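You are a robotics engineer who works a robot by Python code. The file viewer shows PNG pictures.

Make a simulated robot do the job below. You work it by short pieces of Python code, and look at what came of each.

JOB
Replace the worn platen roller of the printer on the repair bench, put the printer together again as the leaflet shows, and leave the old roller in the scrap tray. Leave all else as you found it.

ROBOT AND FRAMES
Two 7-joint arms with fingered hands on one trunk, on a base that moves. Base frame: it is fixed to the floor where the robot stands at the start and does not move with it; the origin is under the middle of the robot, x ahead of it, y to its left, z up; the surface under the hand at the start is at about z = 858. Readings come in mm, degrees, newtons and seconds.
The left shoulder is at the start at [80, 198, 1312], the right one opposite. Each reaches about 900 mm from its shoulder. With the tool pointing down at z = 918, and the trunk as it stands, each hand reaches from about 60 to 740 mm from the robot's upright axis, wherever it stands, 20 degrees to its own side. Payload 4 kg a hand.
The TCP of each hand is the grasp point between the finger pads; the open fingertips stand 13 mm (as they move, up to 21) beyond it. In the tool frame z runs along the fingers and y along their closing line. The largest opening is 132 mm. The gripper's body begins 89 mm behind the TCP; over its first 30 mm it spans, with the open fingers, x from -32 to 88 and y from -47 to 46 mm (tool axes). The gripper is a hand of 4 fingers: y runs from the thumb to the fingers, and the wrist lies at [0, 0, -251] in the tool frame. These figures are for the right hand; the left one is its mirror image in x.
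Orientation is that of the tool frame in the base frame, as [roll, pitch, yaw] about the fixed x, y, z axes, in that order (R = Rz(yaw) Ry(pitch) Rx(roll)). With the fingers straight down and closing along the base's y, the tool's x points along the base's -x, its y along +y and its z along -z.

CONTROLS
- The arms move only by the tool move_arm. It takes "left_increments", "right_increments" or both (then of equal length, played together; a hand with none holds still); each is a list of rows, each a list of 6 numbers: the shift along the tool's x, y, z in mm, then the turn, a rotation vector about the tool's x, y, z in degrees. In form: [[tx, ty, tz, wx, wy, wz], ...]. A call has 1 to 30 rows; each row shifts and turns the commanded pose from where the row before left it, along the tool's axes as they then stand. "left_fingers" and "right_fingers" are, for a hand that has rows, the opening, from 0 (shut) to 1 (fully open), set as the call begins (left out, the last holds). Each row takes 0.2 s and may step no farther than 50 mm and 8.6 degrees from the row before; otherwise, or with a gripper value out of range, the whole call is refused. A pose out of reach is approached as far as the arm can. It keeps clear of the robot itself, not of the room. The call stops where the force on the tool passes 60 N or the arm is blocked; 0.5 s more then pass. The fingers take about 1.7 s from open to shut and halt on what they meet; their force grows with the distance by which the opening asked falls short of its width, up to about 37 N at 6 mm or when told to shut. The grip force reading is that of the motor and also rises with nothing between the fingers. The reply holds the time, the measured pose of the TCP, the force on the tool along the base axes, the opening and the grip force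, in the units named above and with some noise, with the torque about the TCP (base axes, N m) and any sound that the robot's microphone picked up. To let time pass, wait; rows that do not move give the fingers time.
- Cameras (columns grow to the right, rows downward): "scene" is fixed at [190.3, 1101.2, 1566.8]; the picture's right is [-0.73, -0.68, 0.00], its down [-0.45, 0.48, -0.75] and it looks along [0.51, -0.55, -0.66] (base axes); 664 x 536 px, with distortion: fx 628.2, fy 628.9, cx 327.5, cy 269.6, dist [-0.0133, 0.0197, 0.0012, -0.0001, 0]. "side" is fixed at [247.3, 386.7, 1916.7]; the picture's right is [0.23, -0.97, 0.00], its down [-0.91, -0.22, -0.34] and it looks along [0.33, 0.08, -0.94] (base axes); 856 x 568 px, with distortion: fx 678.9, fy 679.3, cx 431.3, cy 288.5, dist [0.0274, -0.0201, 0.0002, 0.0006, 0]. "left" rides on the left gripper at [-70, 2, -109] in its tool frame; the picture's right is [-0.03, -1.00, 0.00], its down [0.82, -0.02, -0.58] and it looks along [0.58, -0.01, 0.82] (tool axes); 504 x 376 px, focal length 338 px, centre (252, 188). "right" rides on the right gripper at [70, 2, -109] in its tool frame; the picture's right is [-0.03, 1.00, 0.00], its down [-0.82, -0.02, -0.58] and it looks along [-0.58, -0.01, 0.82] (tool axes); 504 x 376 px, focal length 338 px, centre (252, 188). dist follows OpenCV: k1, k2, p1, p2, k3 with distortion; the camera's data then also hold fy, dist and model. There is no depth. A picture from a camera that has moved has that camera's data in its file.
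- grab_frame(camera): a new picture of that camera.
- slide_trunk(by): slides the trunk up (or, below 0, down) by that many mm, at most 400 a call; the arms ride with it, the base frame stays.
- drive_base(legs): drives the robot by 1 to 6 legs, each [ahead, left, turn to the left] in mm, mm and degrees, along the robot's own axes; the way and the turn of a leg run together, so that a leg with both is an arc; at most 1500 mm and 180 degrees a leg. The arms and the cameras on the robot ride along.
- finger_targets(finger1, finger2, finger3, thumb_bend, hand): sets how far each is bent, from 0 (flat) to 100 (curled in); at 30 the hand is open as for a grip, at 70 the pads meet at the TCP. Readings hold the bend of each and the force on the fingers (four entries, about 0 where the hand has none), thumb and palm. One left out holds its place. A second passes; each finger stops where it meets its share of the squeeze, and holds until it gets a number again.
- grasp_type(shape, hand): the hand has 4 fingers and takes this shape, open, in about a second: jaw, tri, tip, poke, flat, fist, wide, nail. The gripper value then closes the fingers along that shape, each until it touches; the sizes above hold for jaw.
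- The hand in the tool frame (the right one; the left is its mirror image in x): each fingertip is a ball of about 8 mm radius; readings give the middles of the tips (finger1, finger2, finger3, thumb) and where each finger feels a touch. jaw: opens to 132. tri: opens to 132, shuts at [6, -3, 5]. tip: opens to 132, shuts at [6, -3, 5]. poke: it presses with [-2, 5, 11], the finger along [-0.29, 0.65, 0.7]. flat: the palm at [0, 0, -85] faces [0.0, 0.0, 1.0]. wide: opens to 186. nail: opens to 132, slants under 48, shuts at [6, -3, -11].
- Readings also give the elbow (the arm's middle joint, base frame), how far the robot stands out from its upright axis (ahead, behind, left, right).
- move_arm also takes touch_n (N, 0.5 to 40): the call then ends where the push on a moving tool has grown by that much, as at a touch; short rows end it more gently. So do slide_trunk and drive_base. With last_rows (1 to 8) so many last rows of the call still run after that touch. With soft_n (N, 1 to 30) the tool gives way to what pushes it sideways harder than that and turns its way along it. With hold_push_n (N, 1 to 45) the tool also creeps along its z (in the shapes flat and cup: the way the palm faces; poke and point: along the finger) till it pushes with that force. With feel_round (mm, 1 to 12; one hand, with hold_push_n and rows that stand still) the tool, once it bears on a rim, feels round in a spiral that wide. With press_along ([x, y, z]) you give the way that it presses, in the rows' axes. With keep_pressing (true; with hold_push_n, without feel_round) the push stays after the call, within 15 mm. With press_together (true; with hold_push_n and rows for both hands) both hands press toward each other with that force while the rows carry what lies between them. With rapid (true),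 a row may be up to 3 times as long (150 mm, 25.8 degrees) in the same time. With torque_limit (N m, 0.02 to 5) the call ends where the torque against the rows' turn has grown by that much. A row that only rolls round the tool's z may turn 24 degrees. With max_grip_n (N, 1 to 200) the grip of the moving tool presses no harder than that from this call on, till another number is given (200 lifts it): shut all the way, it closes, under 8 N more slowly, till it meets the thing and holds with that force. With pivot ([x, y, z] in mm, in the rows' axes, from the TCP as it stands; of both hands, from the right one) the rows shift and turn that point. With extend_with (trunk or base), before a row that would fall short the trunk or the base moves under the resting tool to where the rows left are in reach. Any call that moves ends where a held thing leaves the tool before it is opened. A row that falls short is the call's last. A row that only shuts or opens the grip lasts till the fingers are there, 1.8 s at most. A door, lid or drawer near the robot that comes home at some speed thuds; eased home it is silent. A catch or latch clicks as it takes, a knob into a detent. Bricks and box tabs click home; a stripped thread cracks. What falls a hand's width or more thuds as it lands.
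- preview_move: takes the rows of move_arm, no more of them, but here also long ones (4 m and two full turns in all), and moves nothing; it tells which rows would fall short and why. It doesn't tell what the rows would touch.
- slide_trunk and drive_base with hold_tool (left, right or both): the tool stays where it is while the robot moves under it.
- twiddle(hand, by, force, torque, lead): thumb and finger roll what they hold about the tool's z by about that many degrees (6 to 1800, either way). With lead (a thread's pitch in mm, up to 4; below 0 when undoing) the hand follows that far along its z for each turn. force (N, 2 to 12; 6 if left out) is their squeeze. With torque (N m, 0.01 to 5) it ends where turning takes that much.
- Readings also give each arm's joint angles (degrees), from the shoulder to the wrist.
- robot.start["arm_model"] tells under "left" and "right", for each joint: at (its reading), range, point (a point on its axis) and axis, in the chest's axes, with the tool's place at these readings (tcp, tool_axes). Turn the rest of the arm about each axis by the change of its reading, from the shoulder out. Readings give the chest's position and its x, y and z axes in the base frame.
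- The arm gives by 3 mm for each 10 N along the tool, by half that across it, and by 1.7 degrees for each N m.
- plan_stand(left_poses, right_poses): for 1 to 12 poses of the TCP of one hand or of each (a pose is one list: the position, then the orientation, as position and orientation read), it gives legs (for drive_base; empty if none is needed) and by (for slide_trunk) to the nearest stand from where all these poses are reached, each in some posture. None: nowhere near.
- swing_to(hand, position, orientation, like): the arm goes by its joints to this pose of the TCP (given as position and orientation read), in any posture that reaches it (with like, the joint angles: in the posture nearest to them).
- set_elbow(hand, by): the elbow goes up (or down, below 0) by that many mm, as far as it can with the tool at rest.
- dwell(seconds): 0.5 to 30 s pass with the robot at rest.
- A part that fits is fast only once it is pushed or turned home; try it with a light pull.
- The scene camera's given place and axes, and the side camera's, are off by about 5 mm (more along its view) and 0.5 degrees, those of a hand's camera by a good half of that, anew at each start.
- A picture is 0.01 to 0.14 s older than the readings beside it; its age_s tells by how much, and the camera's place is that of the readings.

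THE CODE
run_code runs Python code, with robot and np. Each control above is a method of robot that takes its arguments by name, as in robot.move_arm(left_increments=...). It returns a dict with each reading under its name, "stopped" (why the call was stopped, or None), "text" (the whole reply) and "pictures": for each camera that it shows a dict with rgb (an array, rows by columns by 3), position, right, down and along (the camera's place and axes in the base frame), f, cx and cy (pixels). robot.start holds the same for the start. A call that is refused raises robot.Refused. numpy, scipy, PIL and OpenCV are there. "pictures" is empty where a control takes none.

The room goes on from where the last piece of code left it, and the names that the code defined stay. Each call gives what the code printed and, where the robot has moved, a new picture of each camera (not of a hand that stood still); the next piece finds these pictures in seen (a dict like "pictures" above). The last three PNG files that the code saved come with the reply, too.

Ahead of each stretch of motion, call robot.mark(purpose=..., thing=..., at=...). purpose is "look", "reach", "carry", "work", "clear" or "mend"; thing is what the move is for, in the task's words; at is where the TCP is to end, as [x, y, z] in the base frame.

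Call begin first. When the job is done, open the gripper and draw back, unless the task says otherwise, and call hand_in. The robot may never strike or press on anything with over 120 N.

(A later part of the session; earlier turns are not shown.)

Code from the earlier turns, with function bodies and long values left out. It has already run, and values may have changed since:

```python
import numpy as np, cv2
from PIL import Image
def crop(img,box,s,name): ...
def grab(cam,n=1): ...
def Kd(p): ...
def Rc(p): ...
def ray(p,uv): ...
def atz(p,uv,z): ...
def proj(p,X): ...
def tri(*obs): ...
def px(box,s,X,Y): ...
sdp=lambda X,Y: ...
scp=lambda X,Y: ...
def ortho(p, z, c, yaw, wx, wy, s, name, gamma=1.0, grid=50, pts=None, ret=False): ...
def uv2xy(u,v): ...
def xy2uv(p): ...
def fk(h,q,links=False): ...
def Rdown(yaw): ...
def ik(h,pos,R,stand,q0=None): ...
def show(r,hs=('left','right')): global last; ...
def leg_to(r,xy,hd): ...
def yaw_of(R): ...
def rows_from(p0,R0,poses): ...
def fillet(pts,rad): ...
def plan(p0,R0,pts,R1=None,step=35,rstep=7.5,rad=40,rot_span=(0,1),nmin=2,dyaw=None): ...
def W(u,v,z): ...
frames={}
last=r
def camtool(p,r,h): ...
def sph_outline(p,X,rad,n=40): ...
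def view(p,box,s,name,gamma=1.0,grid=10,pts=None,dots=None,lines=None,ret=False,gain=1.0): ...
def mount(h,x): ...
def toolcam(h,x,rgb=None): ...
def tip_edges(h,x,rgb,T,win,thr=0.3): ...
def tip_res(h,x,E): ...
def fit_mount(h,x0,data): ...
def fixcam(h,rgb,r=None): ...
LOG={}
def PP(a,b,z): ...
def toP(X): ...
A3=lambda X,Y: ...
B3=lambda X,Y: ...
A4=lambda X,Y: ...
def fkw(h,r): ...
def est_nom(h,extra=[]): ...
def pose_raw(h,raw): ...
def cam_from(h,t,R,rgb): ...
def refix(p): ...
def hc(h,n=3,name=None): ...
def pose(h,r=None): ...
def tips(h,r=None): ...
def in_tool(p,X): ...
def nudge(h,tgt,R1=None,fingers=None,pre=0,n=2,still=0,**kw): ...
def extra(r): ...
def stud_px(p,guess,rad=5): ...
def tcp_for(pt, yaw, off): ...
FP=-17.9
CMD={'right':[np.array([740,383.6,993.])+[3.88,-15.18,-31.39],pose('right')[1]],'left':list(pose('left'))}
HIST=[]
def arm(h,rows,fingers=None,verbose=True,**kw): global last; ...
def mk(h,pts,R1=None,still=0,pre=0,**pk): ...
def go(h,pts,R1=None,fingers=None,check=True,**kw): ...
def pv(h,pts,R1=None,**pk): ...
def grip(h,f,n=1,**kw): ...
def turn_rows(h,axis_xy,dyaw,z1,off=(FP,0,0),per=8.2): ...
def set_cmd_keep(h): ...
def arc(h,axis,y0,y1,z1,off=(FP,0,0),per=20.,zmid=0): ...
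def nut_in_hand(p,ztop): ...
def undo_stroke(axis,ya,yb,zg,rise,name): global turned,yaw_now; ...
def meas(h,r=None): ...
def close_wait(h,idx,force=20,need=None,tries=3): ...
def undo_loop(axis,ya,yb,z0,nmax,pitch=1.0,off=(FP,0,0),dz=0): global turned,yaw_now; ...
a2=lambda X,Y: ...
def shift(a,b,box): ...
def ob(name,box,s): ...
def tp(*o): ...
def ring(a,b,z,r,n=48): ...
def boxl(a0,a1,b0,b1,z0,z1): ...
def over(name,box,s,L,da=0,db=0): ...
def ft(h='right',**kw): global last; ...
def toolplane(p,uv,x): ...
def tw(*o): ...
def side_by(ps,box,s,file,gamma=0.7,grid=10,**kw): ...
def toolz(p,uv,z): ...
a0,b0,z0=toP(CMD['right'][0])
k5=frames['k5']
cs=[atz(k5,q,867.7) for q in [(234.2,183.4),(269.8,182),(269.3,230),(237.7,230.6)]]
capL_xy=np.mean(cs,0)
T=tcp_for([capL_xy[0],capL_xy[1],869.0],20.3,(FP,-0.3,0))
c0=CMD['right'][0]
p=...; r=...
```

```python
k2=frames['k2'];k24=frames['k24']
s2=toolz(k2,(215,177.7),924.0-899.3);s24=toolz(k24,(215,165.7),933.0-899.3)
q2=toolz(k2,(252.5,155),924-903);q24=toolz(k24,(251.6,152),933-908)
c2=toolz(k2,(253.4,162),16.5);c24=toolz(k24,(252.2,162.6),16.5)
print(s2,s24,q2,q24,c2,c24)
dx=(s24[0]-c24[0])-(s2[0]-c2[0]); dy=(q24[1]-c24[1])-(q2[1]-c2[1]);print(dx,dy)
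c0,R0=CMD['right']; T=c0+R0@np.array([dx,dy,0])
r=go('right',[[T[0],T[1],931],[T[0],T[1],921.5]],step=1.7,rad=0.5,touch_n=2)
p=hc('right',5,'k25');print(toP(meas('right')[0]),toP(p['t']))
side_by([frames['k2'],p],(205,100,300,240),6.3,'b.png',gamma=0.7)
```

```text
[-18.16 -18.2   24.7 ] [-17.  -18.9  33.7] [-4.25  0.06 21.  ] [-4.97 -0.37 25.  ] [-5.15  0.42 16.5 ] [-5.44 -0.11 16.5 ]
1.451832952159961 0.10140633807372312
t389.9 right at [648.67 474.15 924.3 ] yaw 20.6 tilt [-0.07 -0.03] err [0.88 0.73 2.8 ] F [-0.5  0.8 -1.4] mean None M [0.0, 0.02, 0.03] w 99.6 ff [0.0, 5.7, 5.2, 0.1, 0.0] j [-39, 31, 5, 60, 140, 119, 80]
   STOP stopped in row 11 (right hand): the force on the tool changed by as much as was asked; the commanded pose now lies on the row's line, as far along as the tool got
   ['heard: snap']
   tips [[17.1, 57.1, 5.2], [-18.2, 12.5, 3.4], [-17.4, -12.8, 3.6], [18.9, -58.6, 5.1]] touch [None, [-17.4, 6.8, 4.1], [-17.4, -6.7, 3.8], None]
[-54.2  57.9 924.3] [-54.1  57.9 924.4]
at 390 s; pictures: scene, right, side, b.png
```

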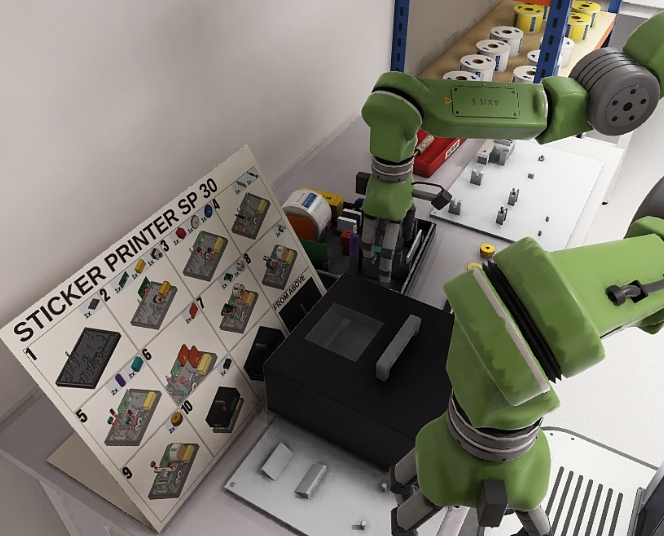

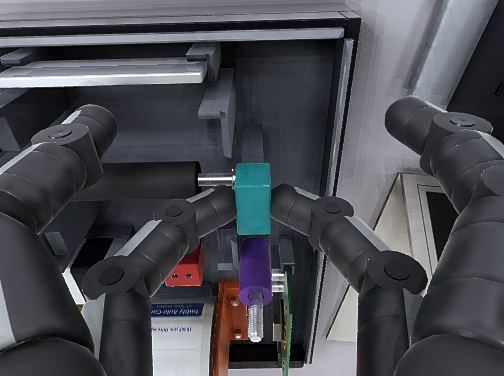

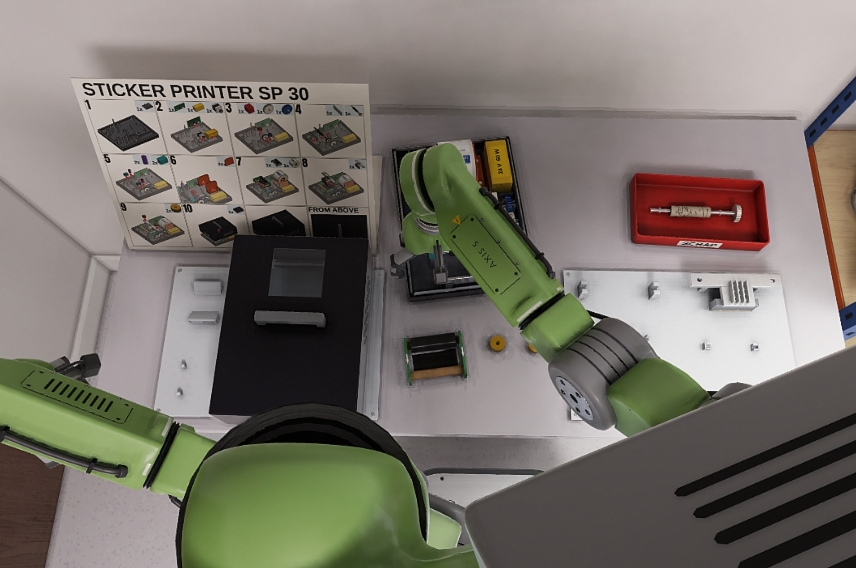

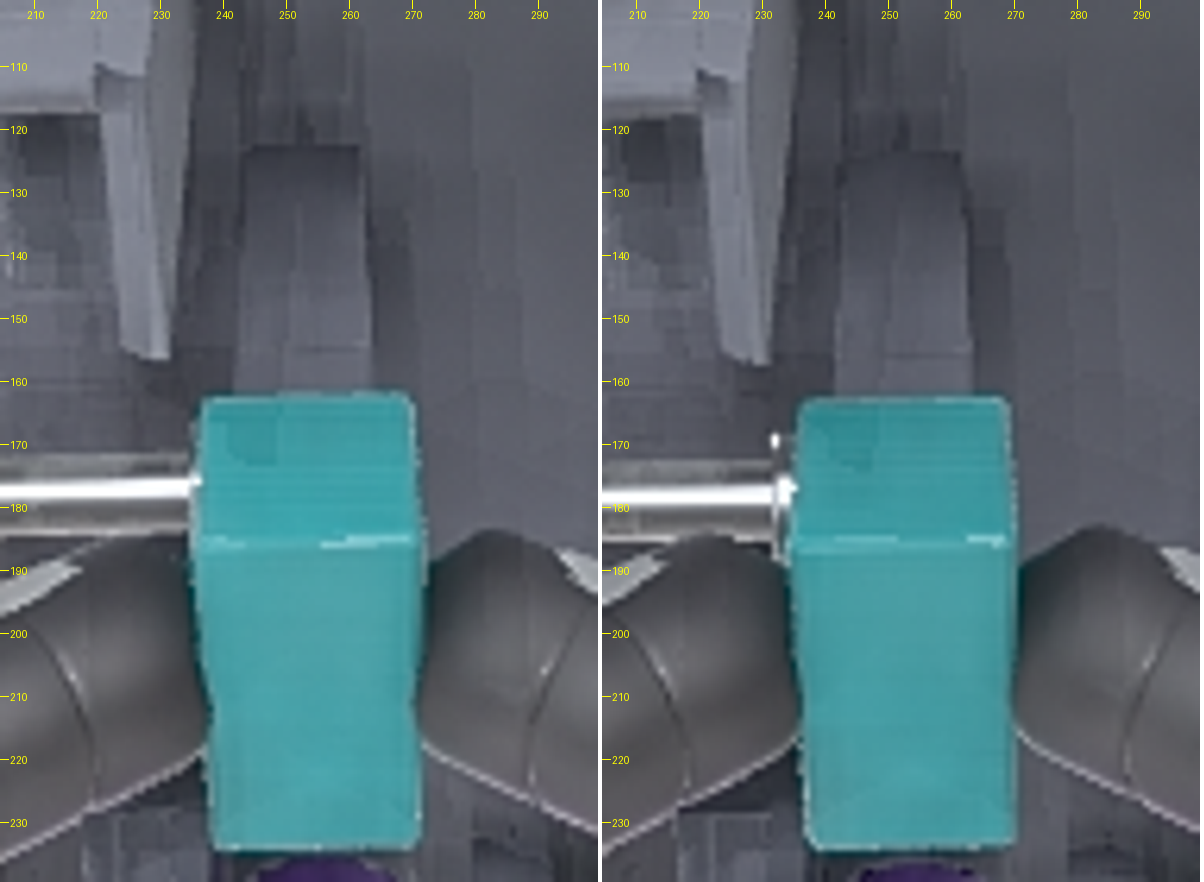

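```python
for k,f in frames.items():
    if 'rd' in f:
        t=f['rd'].get('text','')
        h=[l for l in t.split('\n') if 'heard' in l]
        if h: print(k,f['rd']['clock'],h)
print([ (k,frames[k]['rd']['clock']) for k in ['k1','k2','k3','k6','k7','k8','k9','o2','o3','o4','p2','p3','p4','p6','p7','k19','k20']])
print(last['text']); print(last.keys())
```

```text
c3 287.5 ['heard: pop']
k8 316.0 ['heard: pop']
k25 389.9 ['heard: snap']
[('k1', 298.7), ('k2', 301.0), ('k3', 302.9), ('k6', 312.7), ('k7', 315.0), ('k8', 316.0), ('k9', 317.9), ('o2', 331.5), ('o3', 333.0), ('o4', 335.1), ('p2', 348.0), ('p3', 349.6), ('p4', 351.4), ('p6', 359.0), ('p7', 360.5), ('k19', 375.2), ('k20', 376.5)]
clock: 389.9
left_position: [278.0, 848.5, 1057.8]
left_orientation: [179.9, 0.2, 130.2]
left_wrist_force: [-0.4, -0.1, -0.1]
left_moment: [0.02, 0.03, -0.05]
left_width: 43.8
left_grip_force: 0.0
left_shape: jaw
left_bend: [57.0, 57.0, 57.0, 57.0]
left_finger forces: [0.1, 0.0, 0.1, 0.1, 0.0, 0.0]
left_fingertips: [[-18.2, 30.5, 5.2], [18.4, 29.7, 4.9], [18.2, -29.3, 4.4], [-17.1, -29.8, 5.5]]
left_joint angles: [71.3, -19.8, 79.8, 53.9, 118.1, 150.5, 74.3]
left_elbow: [242.6, 553.9, 1222.7]
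right_position: [648.6, 474.1, 924.2]
right_orientation: [-180.0, -0.1, -159.3]
right_wrist_force: [-0.5, 0.8, -1.4]
right_moment: [0.0, 0.02, 0.03]
right_width: 99.6
right_grip_force: 5.3
right_shape: fingers
right_bend: [40.0, 68.0, 67.0, 42.0]
right_finger forces: [0.0, 5.7, 5.2, 0.1, 0.0, 0.0]
right_fingertips: [[17.1, 57.1, 5.2], [-18.2, 12.5, 3.4], [-17.4, -12.8, 3.6], [18.9, -58.6, 5.1]]
right_touch: [-, [-17.4, 6.8, 4.1], [-17.4, -6.7, 3.8], -]
right_joint angles: [-38.7, 31.4, 5.3, 60.0, 139.6, 119.3, 80.1]
right_elbow: [454.0, 231.2, 1178.6]
right joints allow a turn about the tool's z of: [90.0, -260.0]
trunk travel left (down, up): [-843.0, -3.0]
robot x, y, heading: [199.7, 239.1, 12.3]
stands out: [544.0, 275.0, 640.0, 290.0]
chest position: [199.4, 240.8, 1433.3]
chest axes: [[0.9763, 0.2163, -0.002], [-0.2163, 0.9763, -0.0022], [0.0014, 0.0026, 1.0]]
heard: snap
stopped in row 11 (right hand): the force on the tool changed by as much as was asked; the commanded pose now lies on the row's line, as far along as the tool got
dict_keys(['stopped', 'text', 'clock', 'left_position', 'left_orientation', 'left_wrist_force', 'left_moment', 'left_width', 'left_grip_force', 'left_shape', 'left_bend', 'left_finger forces', 'left_fingertips', 'left_joint angles', 'left_elbow', 'right_position', 'right_orientation', 'right_wrist_force', 'right_moment', 'right_width', 'right_grip_force', 'right_shape', 'right_bend', 'right_finger forces', 'right_fingertips', 'right_touch', 'right_joint angles', 'right_elbow', "right joints allow a turn about the tool's z of", 'trunk travel left (down, up)', 'robot x, y, heading', 'stands out', 'chest position', 'chest axes', 'heard', 'stopped in row 11 (right hand)', 'pictures'])
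at 390 s; pictures: none, as the robot has not moved
```

```python
print([(h,t) for h,t,_,_ in HIST if 330<t<336 or 347<t<352 or 296<t<304])
def ft(h='right',**kw):
    r=robot.finger_targets(hand=h,**kw);global last;last=r
    print('t',r['clock'],'bend',r[h+'_bend'],'tips',r[h+'_fingertips'],'ff',r[h+'_finger forces'],'touch',r.get(h+'_touch'),'F',r[h+'_wrist_force'],'w',r[h+'_width'],r['stopped'],'HEARD',r.get('heard'));return r
def close_wait(h,idx,force=20,need=None,tries=3):
    need=need or 0.7*min(force,33)
    r=grip(h,0.0,max_grip_n=force,verbose=False)
    if r.get('heard'):print('HEARD',r['heard'])
    for i in range(tries):
        if min(r[h+'_finger forces'][k] for k in idx)>=need: break
        r=arm(h,[[0]*6]*2,verbose=False)
        if r.get('heard'):print('HEARD',r['heard'])
    return r
a0,b0,z0=toP(CMD['right'][0])
robot.mark(purpose='clear',thing='left bearing cap',at=[float(x) for x in PP(a0,b0,948)])
r=ft(finger2=63.5,finger3=63.5)
hc('right',3,'k26')
robot.mark(purpose='reach',thing='right bearing cap',at=[float(x) for x in PP(-53.7,-78.5,937)])
r=go('right',[PP(a0,b0,952),PP(-53.7,-78.5,952),PP(-53.7,-78.5,942)],Rdown(20.3),step=20,rad=9)
p=hc('right',5,'k27');print(toP(meas('right')[0]),r['right_fingertips'])
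view(p,(215,120,345,250),7,'a.png',gamma=0.7)
```

```text
[('right', 296.2), ('right', 298.7), ('right', 300.1), ('right', 302.9), ('right', 330.1), ('right', 331.5), ('right', 333.0), ('right', 335.1), ('right', 348.0), ('right', 349.1), ('right', 349.6), ('right', 351.4)]
t 390.8 bend [40.0, 63.0, 63.0, 42.0] tips [[17.1, 57.1, 5.2], [-17.7, 19.9, 5.2], [-17.5, -19.8, 4.9], [18.9, -58.6, 5.1]] ff [0.1, 0.0, 0.0, 0.1, 0.0, 0.0] touch None F [0.3, -1.1, 0.3] w 99.6 None HEARD None
t393.8 right at [696.2  346.46 944.99] yaw 20.1 tilt [-0.14  0.12] err [-0.46 -0.06  2.99] F [ 0.4 -0.2 -0.4] mean None M [-0.04, 0.01, 0.01] w 99.6 ff [0.0, 0.0, 0.0, 0.1, 0.0] j [-24, 16, 16, 74, 131, 134, 57]
[-54.1 -78.4 945. ] [[17.1, 57.1, 5.2], [-17.7, 19.9, 5.2], [-17.5, -19.8, 4.9], [18.9, -58.6, 5.1]]
at 394 s; pictures: scene, right, side, a.png
```

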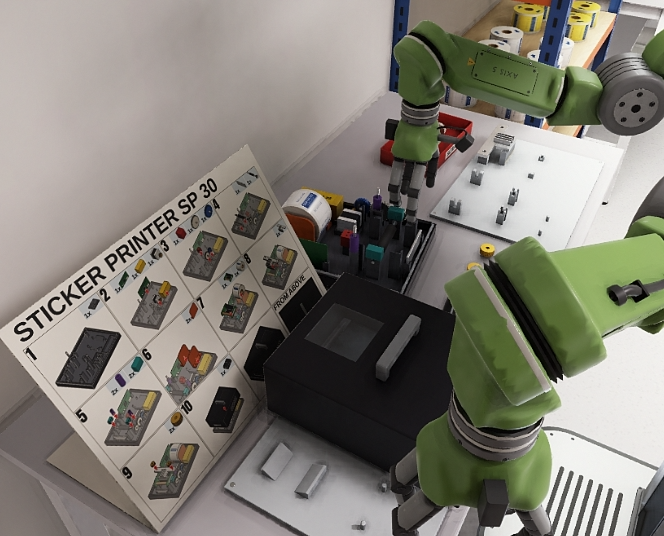

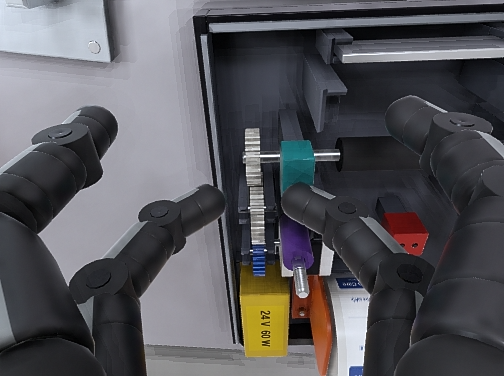

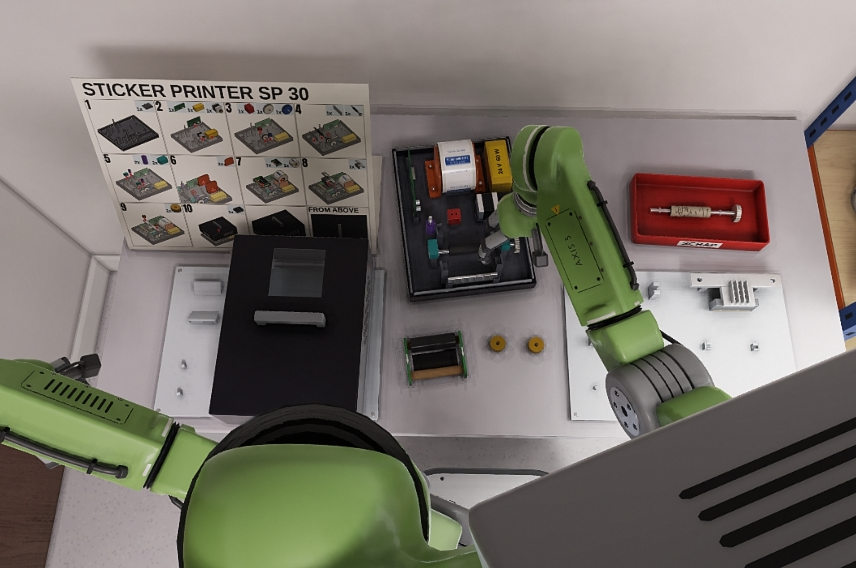

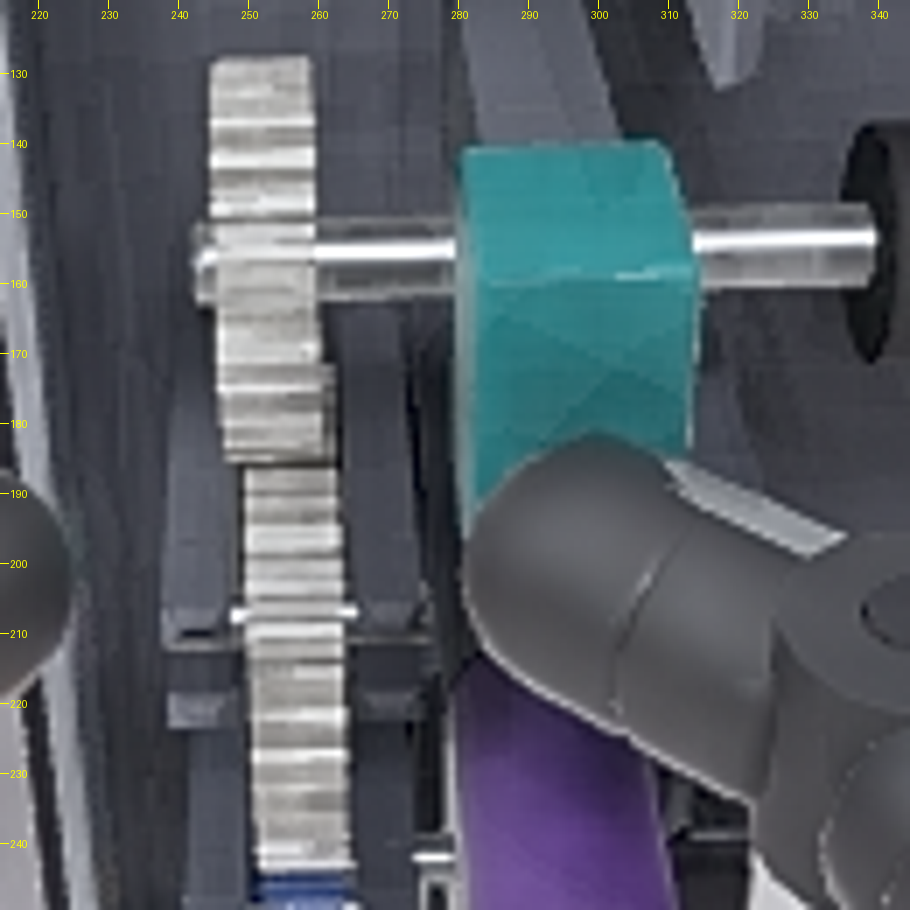

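```python
a0,b0,z0=toP(CMD['right'][0])
robot.mark(purpose='work',thing='right bearing cap',at=[float(x) for x in PP(a0,b0,935)])
r=go('right',[PP(a0,b0-0.5,930)],step=2,touch_n=4)
print(r.get('heard'))
p=hc('right',5,'k28');print(toP(meas('right')[0]),r['right_fingertips'])
view(p,(215,120,345,250),7,'a.png',gamma=0.7)
```

```text
t395.7 right at [695.09 345.54 940.3 ] yaw 20.0 tilt [-0.1   0.21] err [-1.64 -0.47 10.3 ] F [ 0.3 -1.1  1.3] mean None M [0.06, -0.04, 0.0] w 99.6 ff [0.1, 1.7, 0.0, 0.0, 0.0] j [-24, 16, 15, 74, 132, 133, 58]
   STOP stopped in row 7 (right hand): the force on the tool changed by as much as was asked; the commanded pose now lies on the row's line, as far along as the tool got
   ['heard: snap']
   tips [[17.1, 57.1, 5.2], [-18.3, 20.7, 5.9], [-17.5, -19.8, 4.9], [18.9, -58.6, 5.1]] touch [None, [-18.0, 19.8, 15.0], None, None]
snap
[-55.5 -78.9 940.3] [[17.1, 57.1, 5.2], [-18.3, 20.7, 5.9], [-17.5, -19.8, 4.9], [18.9, -58.6, 5.1]]
at 396 s; pictures: scene, right, side, a.png
```

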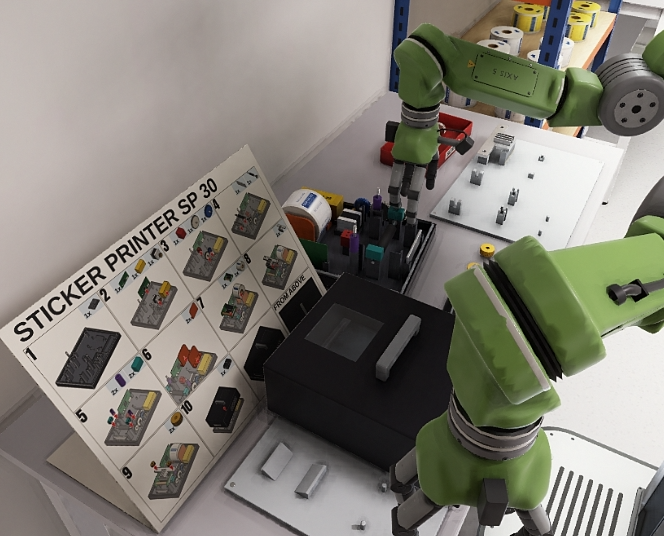

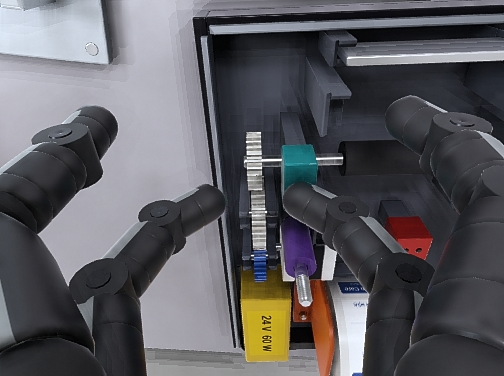

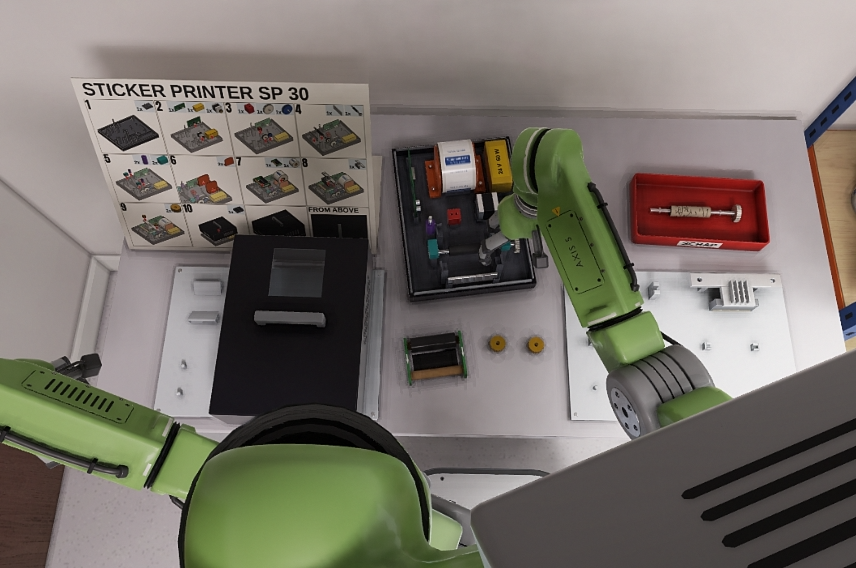

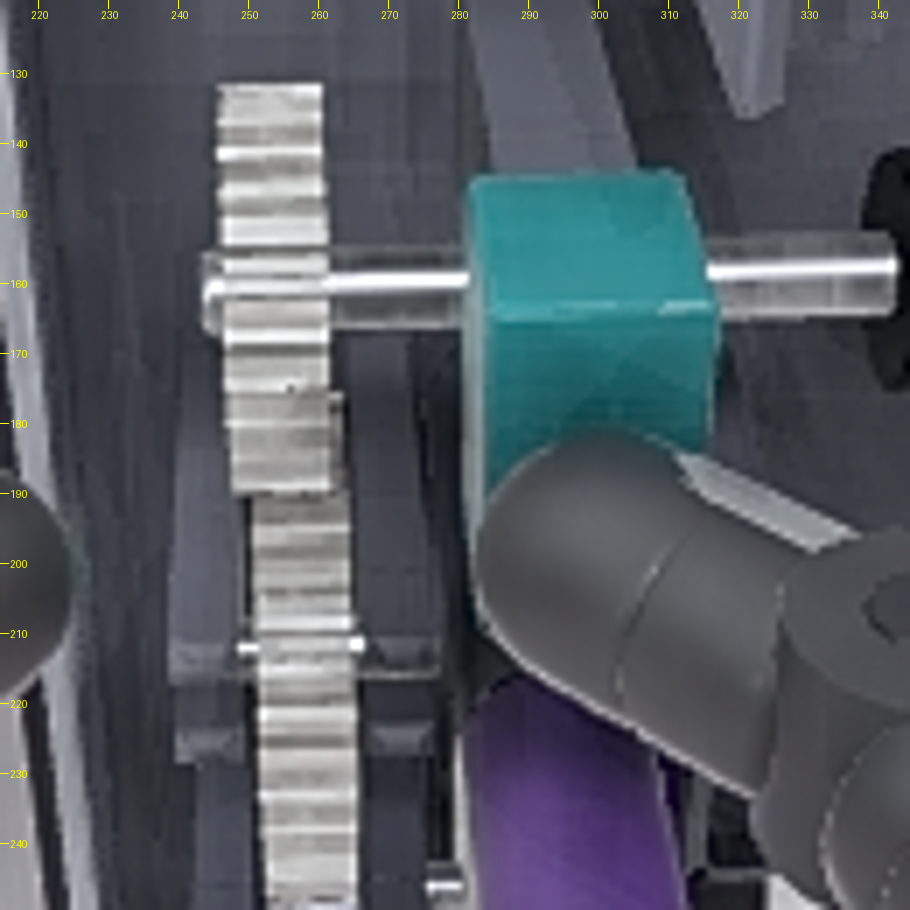

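```python
im=Image.new('RGB',(1210,904))
for i,k in enumerate(['c1','c2','c3','c5']):
    im.paste(view(frames[k],(0,0,504,376),1.2,'',gamma=0.8,grid=50,ret=True),((i%2)*605,(i//2)*452))
im.save('a.png')
for k in ['c0','c1','c2','c3','c4','c5']:
    f=frames[k];print(k,f['t'].round(1),toP(f['t']),round(yaw_of(f['R']),1),f['rd']['right_width'],f['rd']['right_fingertips'],f['rd']['right_finger forces'],f['rd']['right_wrist_force'])
view(frames['c2'],(0,0,504,376),2.4,'b.png',gamma=0.7,grid=20)
print(LOG['cass_home'][0],LOG['cass_home'][2][0],LOG['cass_park'][0],LOG['cass_park'][2][0])
```

```text
c0 [688.1 424.7 986.2] [-34.4  -2.2 986.2] 20.4 105.3 [[18.3, 60.1, 5.8], [-17.1, 61.0, 5.0], [-18.2, -59.9, 5.0], [17.5, -61.4, 5.6]] [0.0, 0.1, 0.0, 0.0, 0.0, 0.1] [-1.1, 0.3, 0.8]
c1 [686.8 428.7 938.2] [-34.3   2.  938.2] 20.3 105.3 [[18.3, 60.1, 5.8], [-17.1, 61.0, 5.0], [-18.2, -59.9, 5.0], [17.5, -61.4, 5.6]] [0.0, 0.1, 0.1, 0.0, 0.0, 0.1] [0.0, 0.5, 0.0]
c2 [685.7 426.  938.1] [-36.2  -0.2 938.1] 20.1 84.7 [[18.0, 49.8, 4.7], [-17.5, 50.4, 5.2], [-17.7, -50.9, 4.8], [18.2, -51.5, 5.6]] [18.1, 18.5, 19.4, 0.0, 16.7, 0.0] [0.9, 1.7, 1.1]
c3 [686.3 423.8 955.6] [-36.5  -2.4 955.6] 20.2 83.9 [[18.0, 49.8, 4.7], [-17.5, 50.4, 5.2], [-17.7, -50.9, 4.8], [18.2, -51.5, 5.6]] [17.9, 17.9, 19.3, 0.0, 16.6, 0.0] [0.5, -0.2, -0.7]
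c4 [504.7 438.8 879. ] [-201.4   74.9  879. ] 20.2 83.9 [[18.0, 49.8, 4.7], [-17.5, 50.4, 5.2], [-17.7, -50.9, 4.8], [18.2, -51.5, 5.6]] [18.0, 17.9, 19.1, 0.0, 16.8, 0.0] [0.8, 0.0, -0.3]
c5 [504.3 438.8 879.5] [-201.8   75.1  879.5] 20.2 104.3 [[17.6, 60.1, 6.0], [-17.6, 60.0, 5.0], [-17.2, -59.9, 4.5], [17.7, -60.3, 5.2]] [0.1, 0.1, 0.0, 0.0, 0.0, 0.0] [0.0, -0.7, -0.1]
[685.38 425.18 936.87] [686.04 425.54 938.34] [503.96 438.9  878.8 ] [503.68 438.86 879.42]
at 396 s; pictures: a.png, b.png
```

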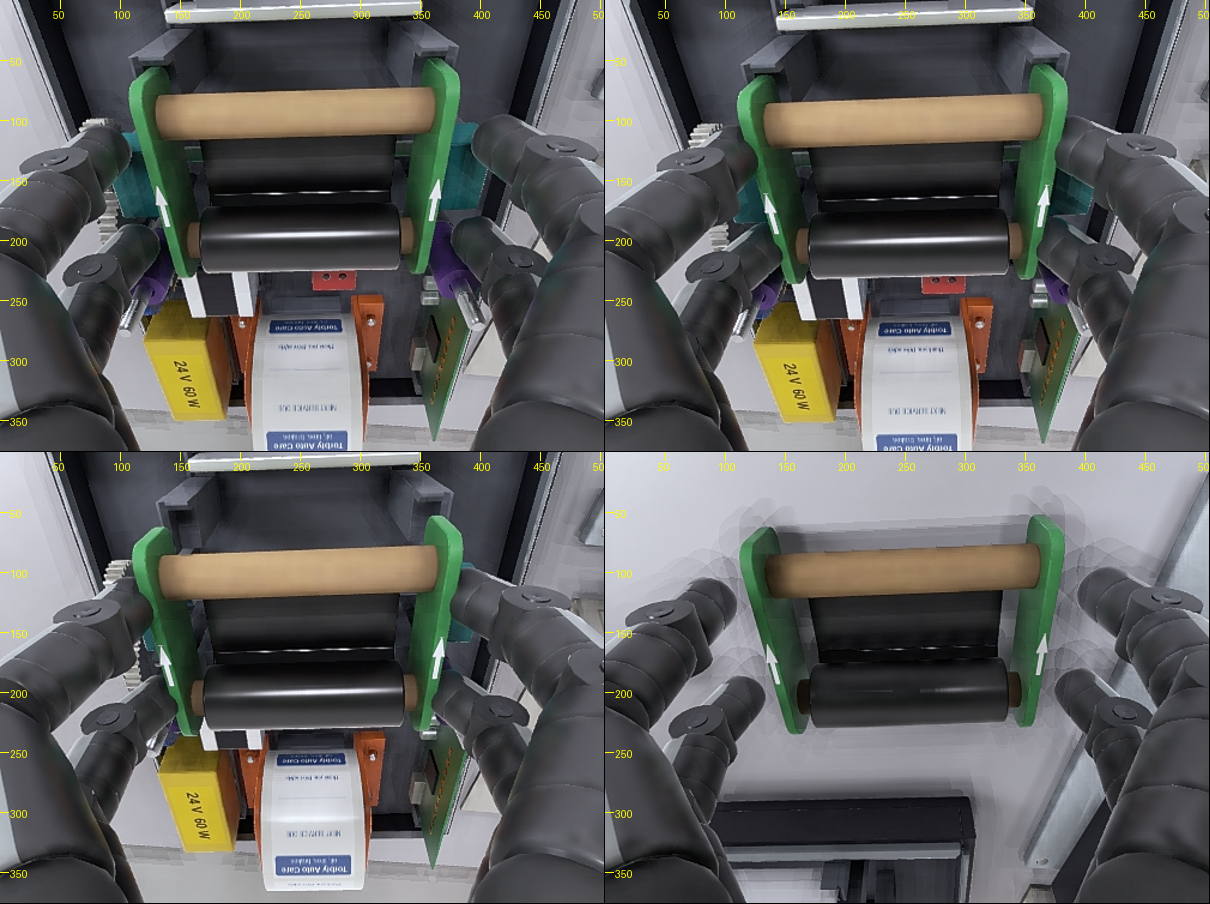

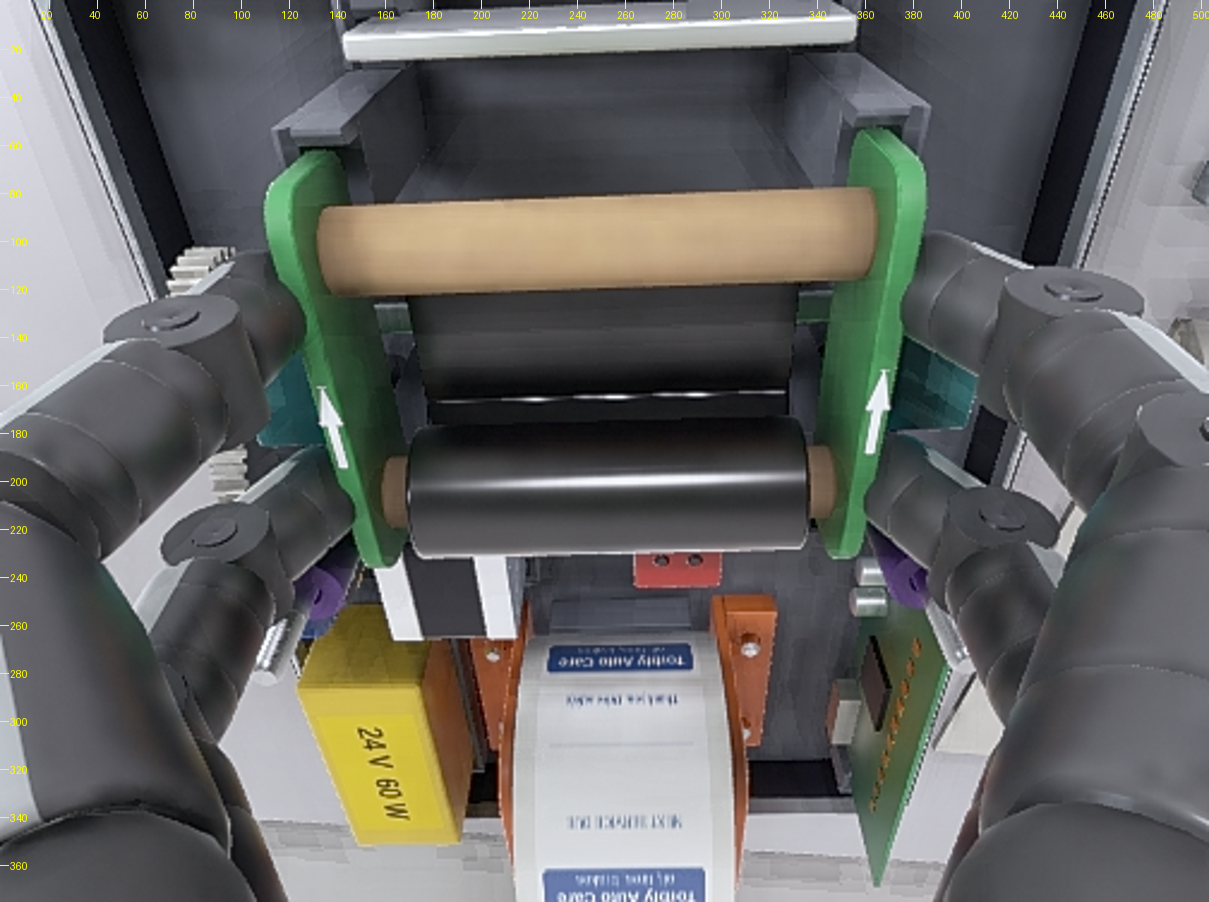

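```python
for k in ['c1','c2','c3','c4']: print(k,frames[k]['rd'].get('right_touch'),frames[k]['rd']['right_moment'])
c0_,c1_,c2_,c5_=[frames[k] for k in ['c0','c1','c2','c5']]
side_by([c0_,c1_],(90,20,220,250),4.4,'a.png',gamma=0.8)
side_by([c0_,c1_],(290,20,420,250),4.4,'b.png',gamma=0.8)
```

```text
c1 None [-0.02, 0.02, -0.01]
c2 [[17.7, 45.5, 5.2], [-17.9, 46.7, 6.0], [-17.7, -46.2, 5.1], [18.0, -46.8, 5.1]] [-0.07, -0.1, -0.1]
c3 [[17.4, 44.9, 5.0], [-18.5, 45.8, 4.3], [-17.7, -46.0, 5.6], [18.5, -47.5, 5.0]] [0.02, 0.01, -0.03]
c4 [[17.6, 44.8, 5.0], [-18.2, 46.0, 5.5], [-18.0, -45.8, 5.1], [17.6, -46.9, 5.4]] [-0.01, 0.0, 0.01]
at 396 s; pictures: a.png, b.png
```

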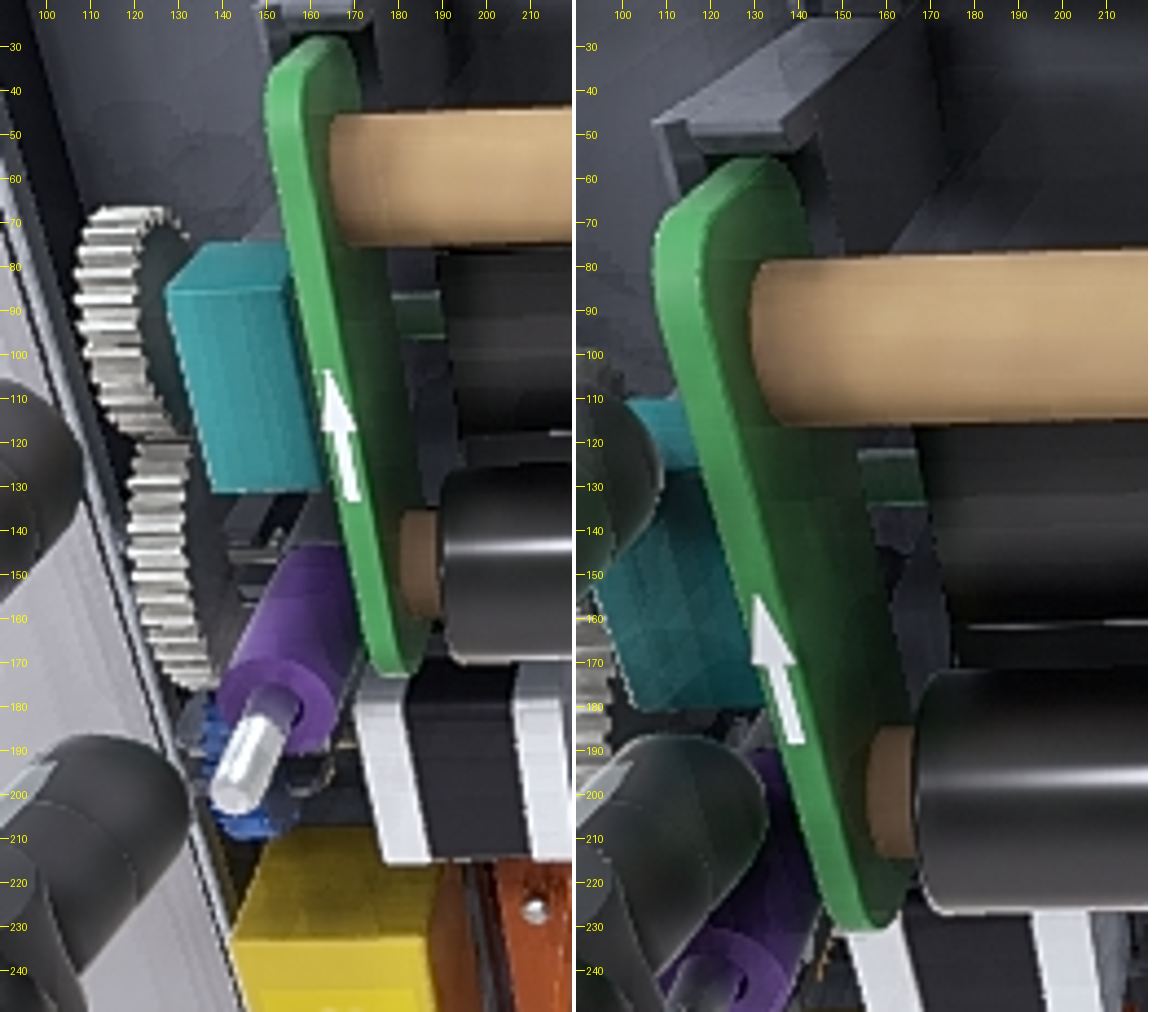

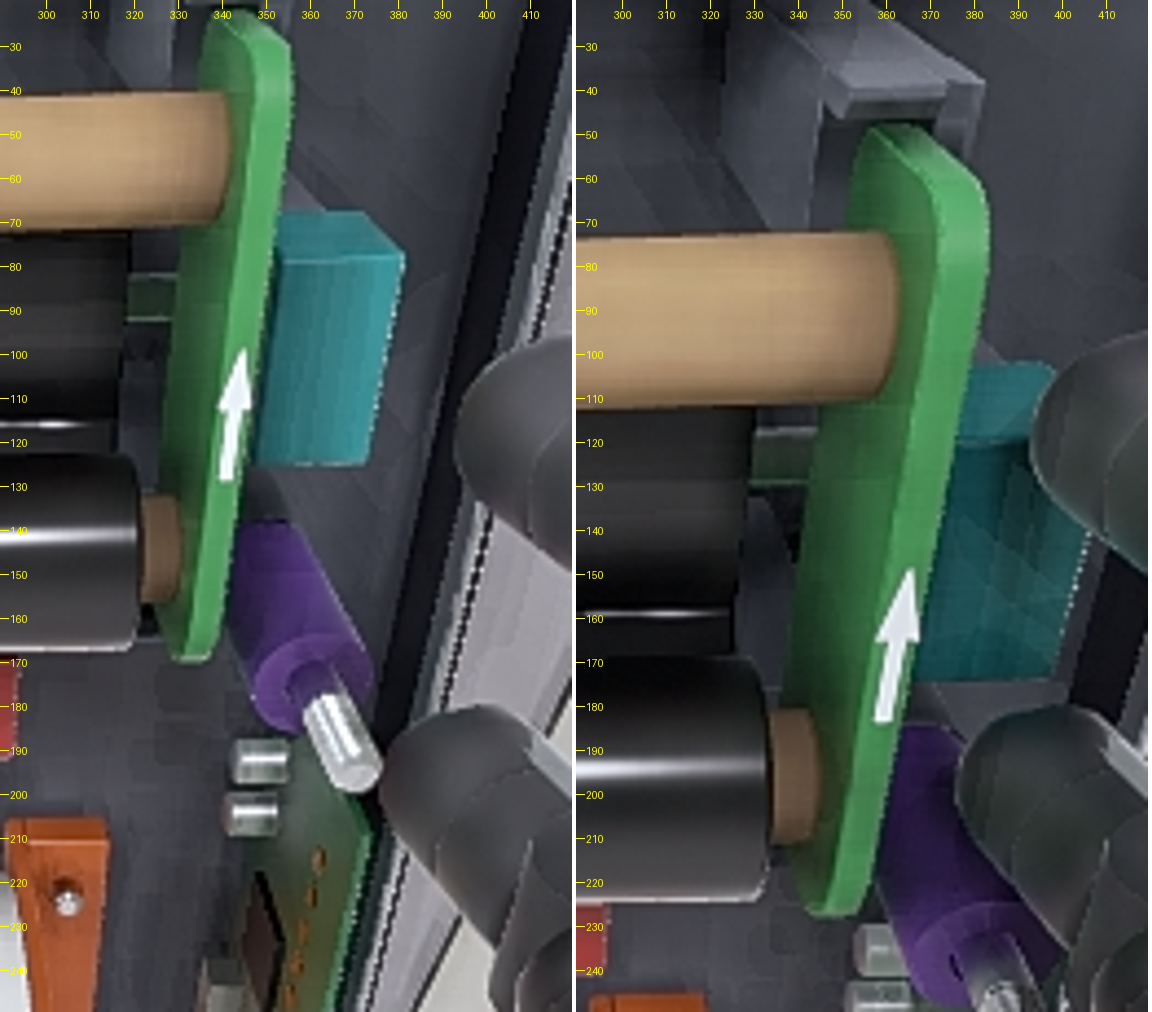

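```python
def pxs(box,s,X,Y,i,w): return px(box,s,X-i*(w+4),Y)
bxA=(90,20,220,250);bxB=(290,20,420,250);w=572
print('R tip',tp((c0_,pxs(bxA,4.4,327,368,0,w)),(c1_,pxs(bxA,4.4,757,594,1,w))))
print('R tail',tp((c0_,pxs(bxA,4.4,352,500,0,w)),(c1_,pxs(bxA,4.4,796,743,1,w))))
print('L tip',tp((c0_,pxs(bxB,4.4,243,348,0,w)),(c1_,pxs(bxB,4.4,912,567,1,w))))
print('L tail',tp((c0_,pxs(bxB,4.4,226,480,0,w)),(c1_,pxs(bxB,4.4,882,722,1,w))))
print('R post top inner',tp((c0_,pxs(bxA,4.4,365,28,0,w)),(c1_,pxs(bxA,4.4,780,150,1,w))))
side_by([frames['c2'],frames['c3'],frames['c5']],(105,40,175,200),5.5,'a.png',gamma=0.8)
side_by([frames['c2'],frames['c3'],frames['c5']],(330,35,400,195),5.5,'b.png',gamma=0.8)
```

```text
R tip (array([-43.1, -44.6, 935.6]), [1.1, 1.1])
R tail (array([-26.8, -44.9, 935.3]), [0.8, 0.8])
L tip (array([-46.6,  41.3, 944. ]), [0.4, 0.4])
L tail (array([-30.5,  41.9, 942.2]), [0.4, 0.4])
R post top inner (array([-75.5, -38.3, 921.3]), [0.3, 0.3])
at 396 s; pictures: a.png, b.png
```

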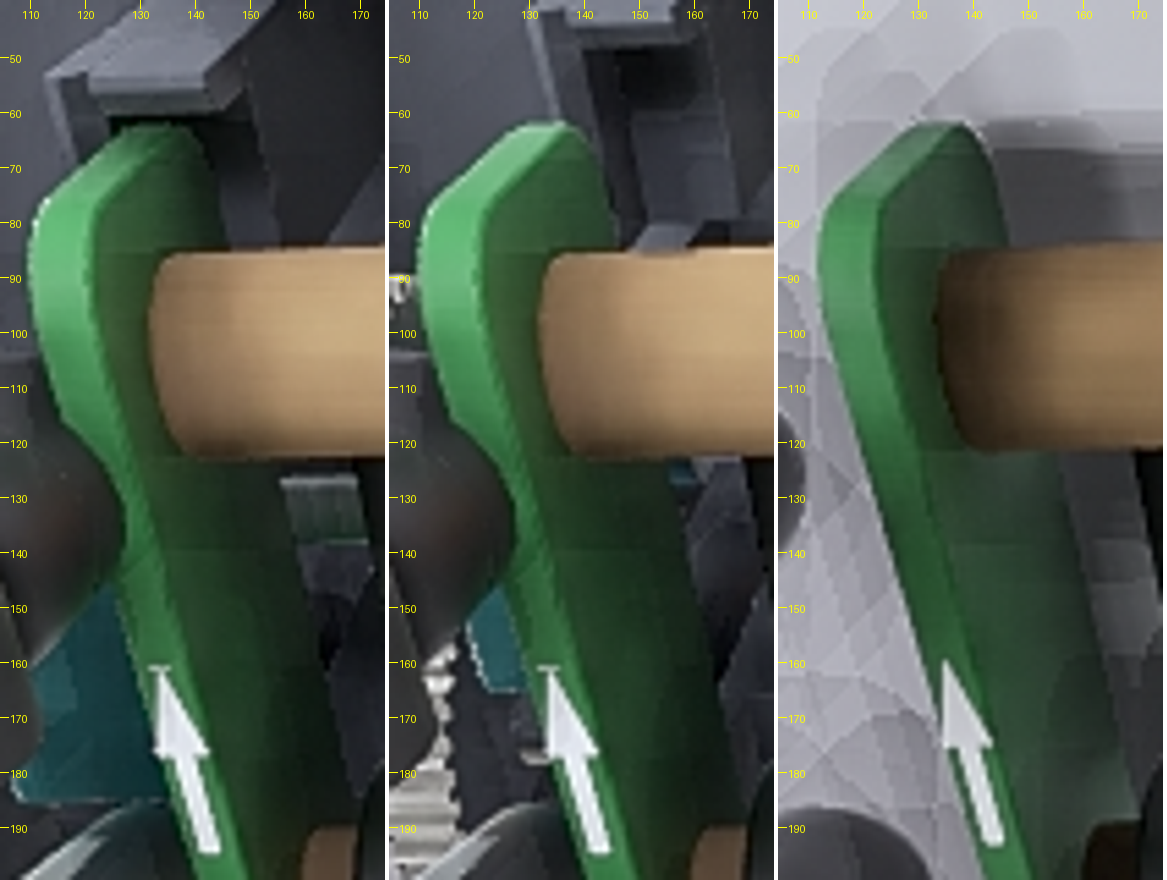

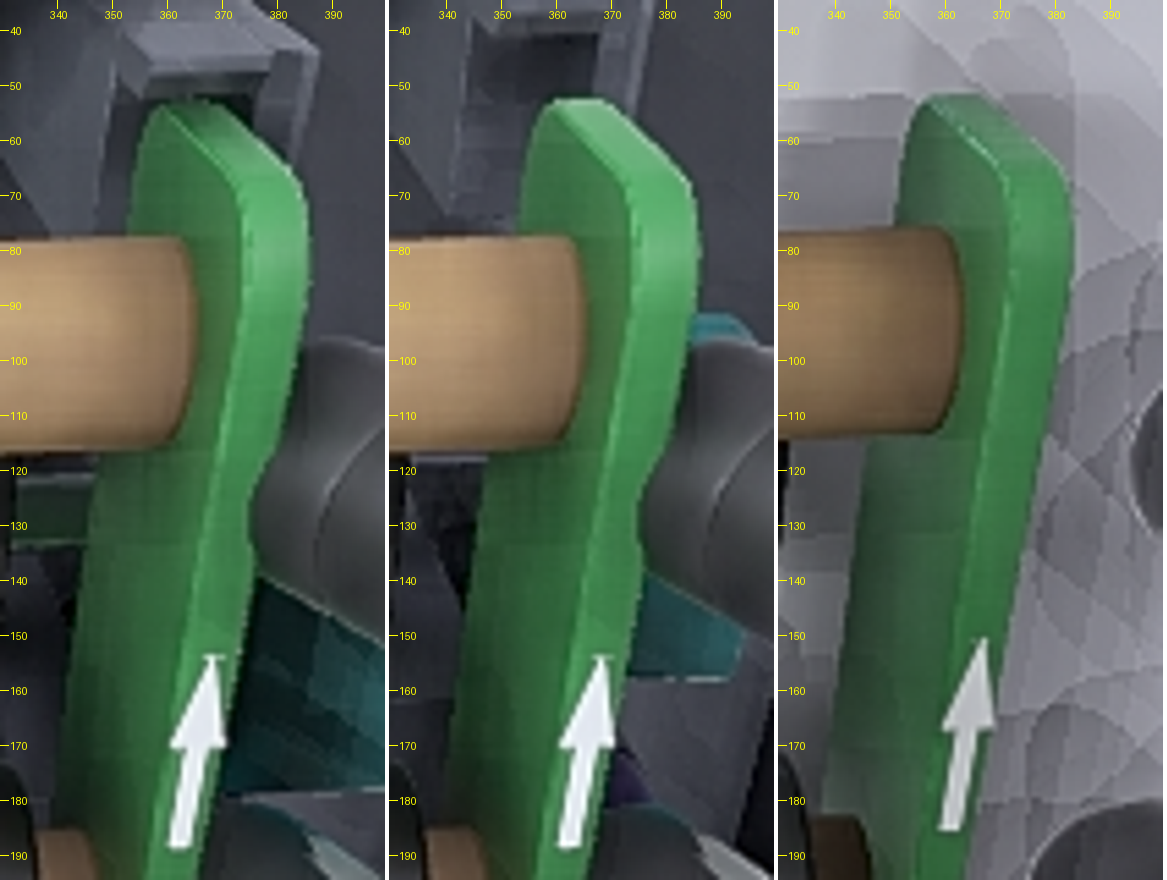

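```python
T=np.array([504.3,438.8,879.5])
robot.mark(purpose='reach',thing='ribbon cassette',at=[float(x) for x in T])
a0,b0,z0=toP(CMD['right'][0])
r=go('right',[PP(a0-3,b0,966),[T[0]+25,T[1]-12,950],[T[0],T[1],915],[T[0],T[1],893]],Rdown(20.2),fingers=0.79,step=26,rad=25)
p=hc('right',4,'c6')
view(p,(100,30,400,260),4,'a.png',gamma=0.8)
```

```text
t398.9 right at [504.18 438.7  893.08] yaw 20.0 tilt [ 0.05 -0.13] err [-0.12 -0.1   0.08] F [-0.5 -0.3 -0.3] mean None M [-0.02, 0.0, 0.05] w 104.6 ff [0.0, 0.1, 0.0, 0.1, 0.0] j [-51, 8, 10, 83, 135, 127, 89]
at 399 s; pictures: scene, right, side, a.png
```

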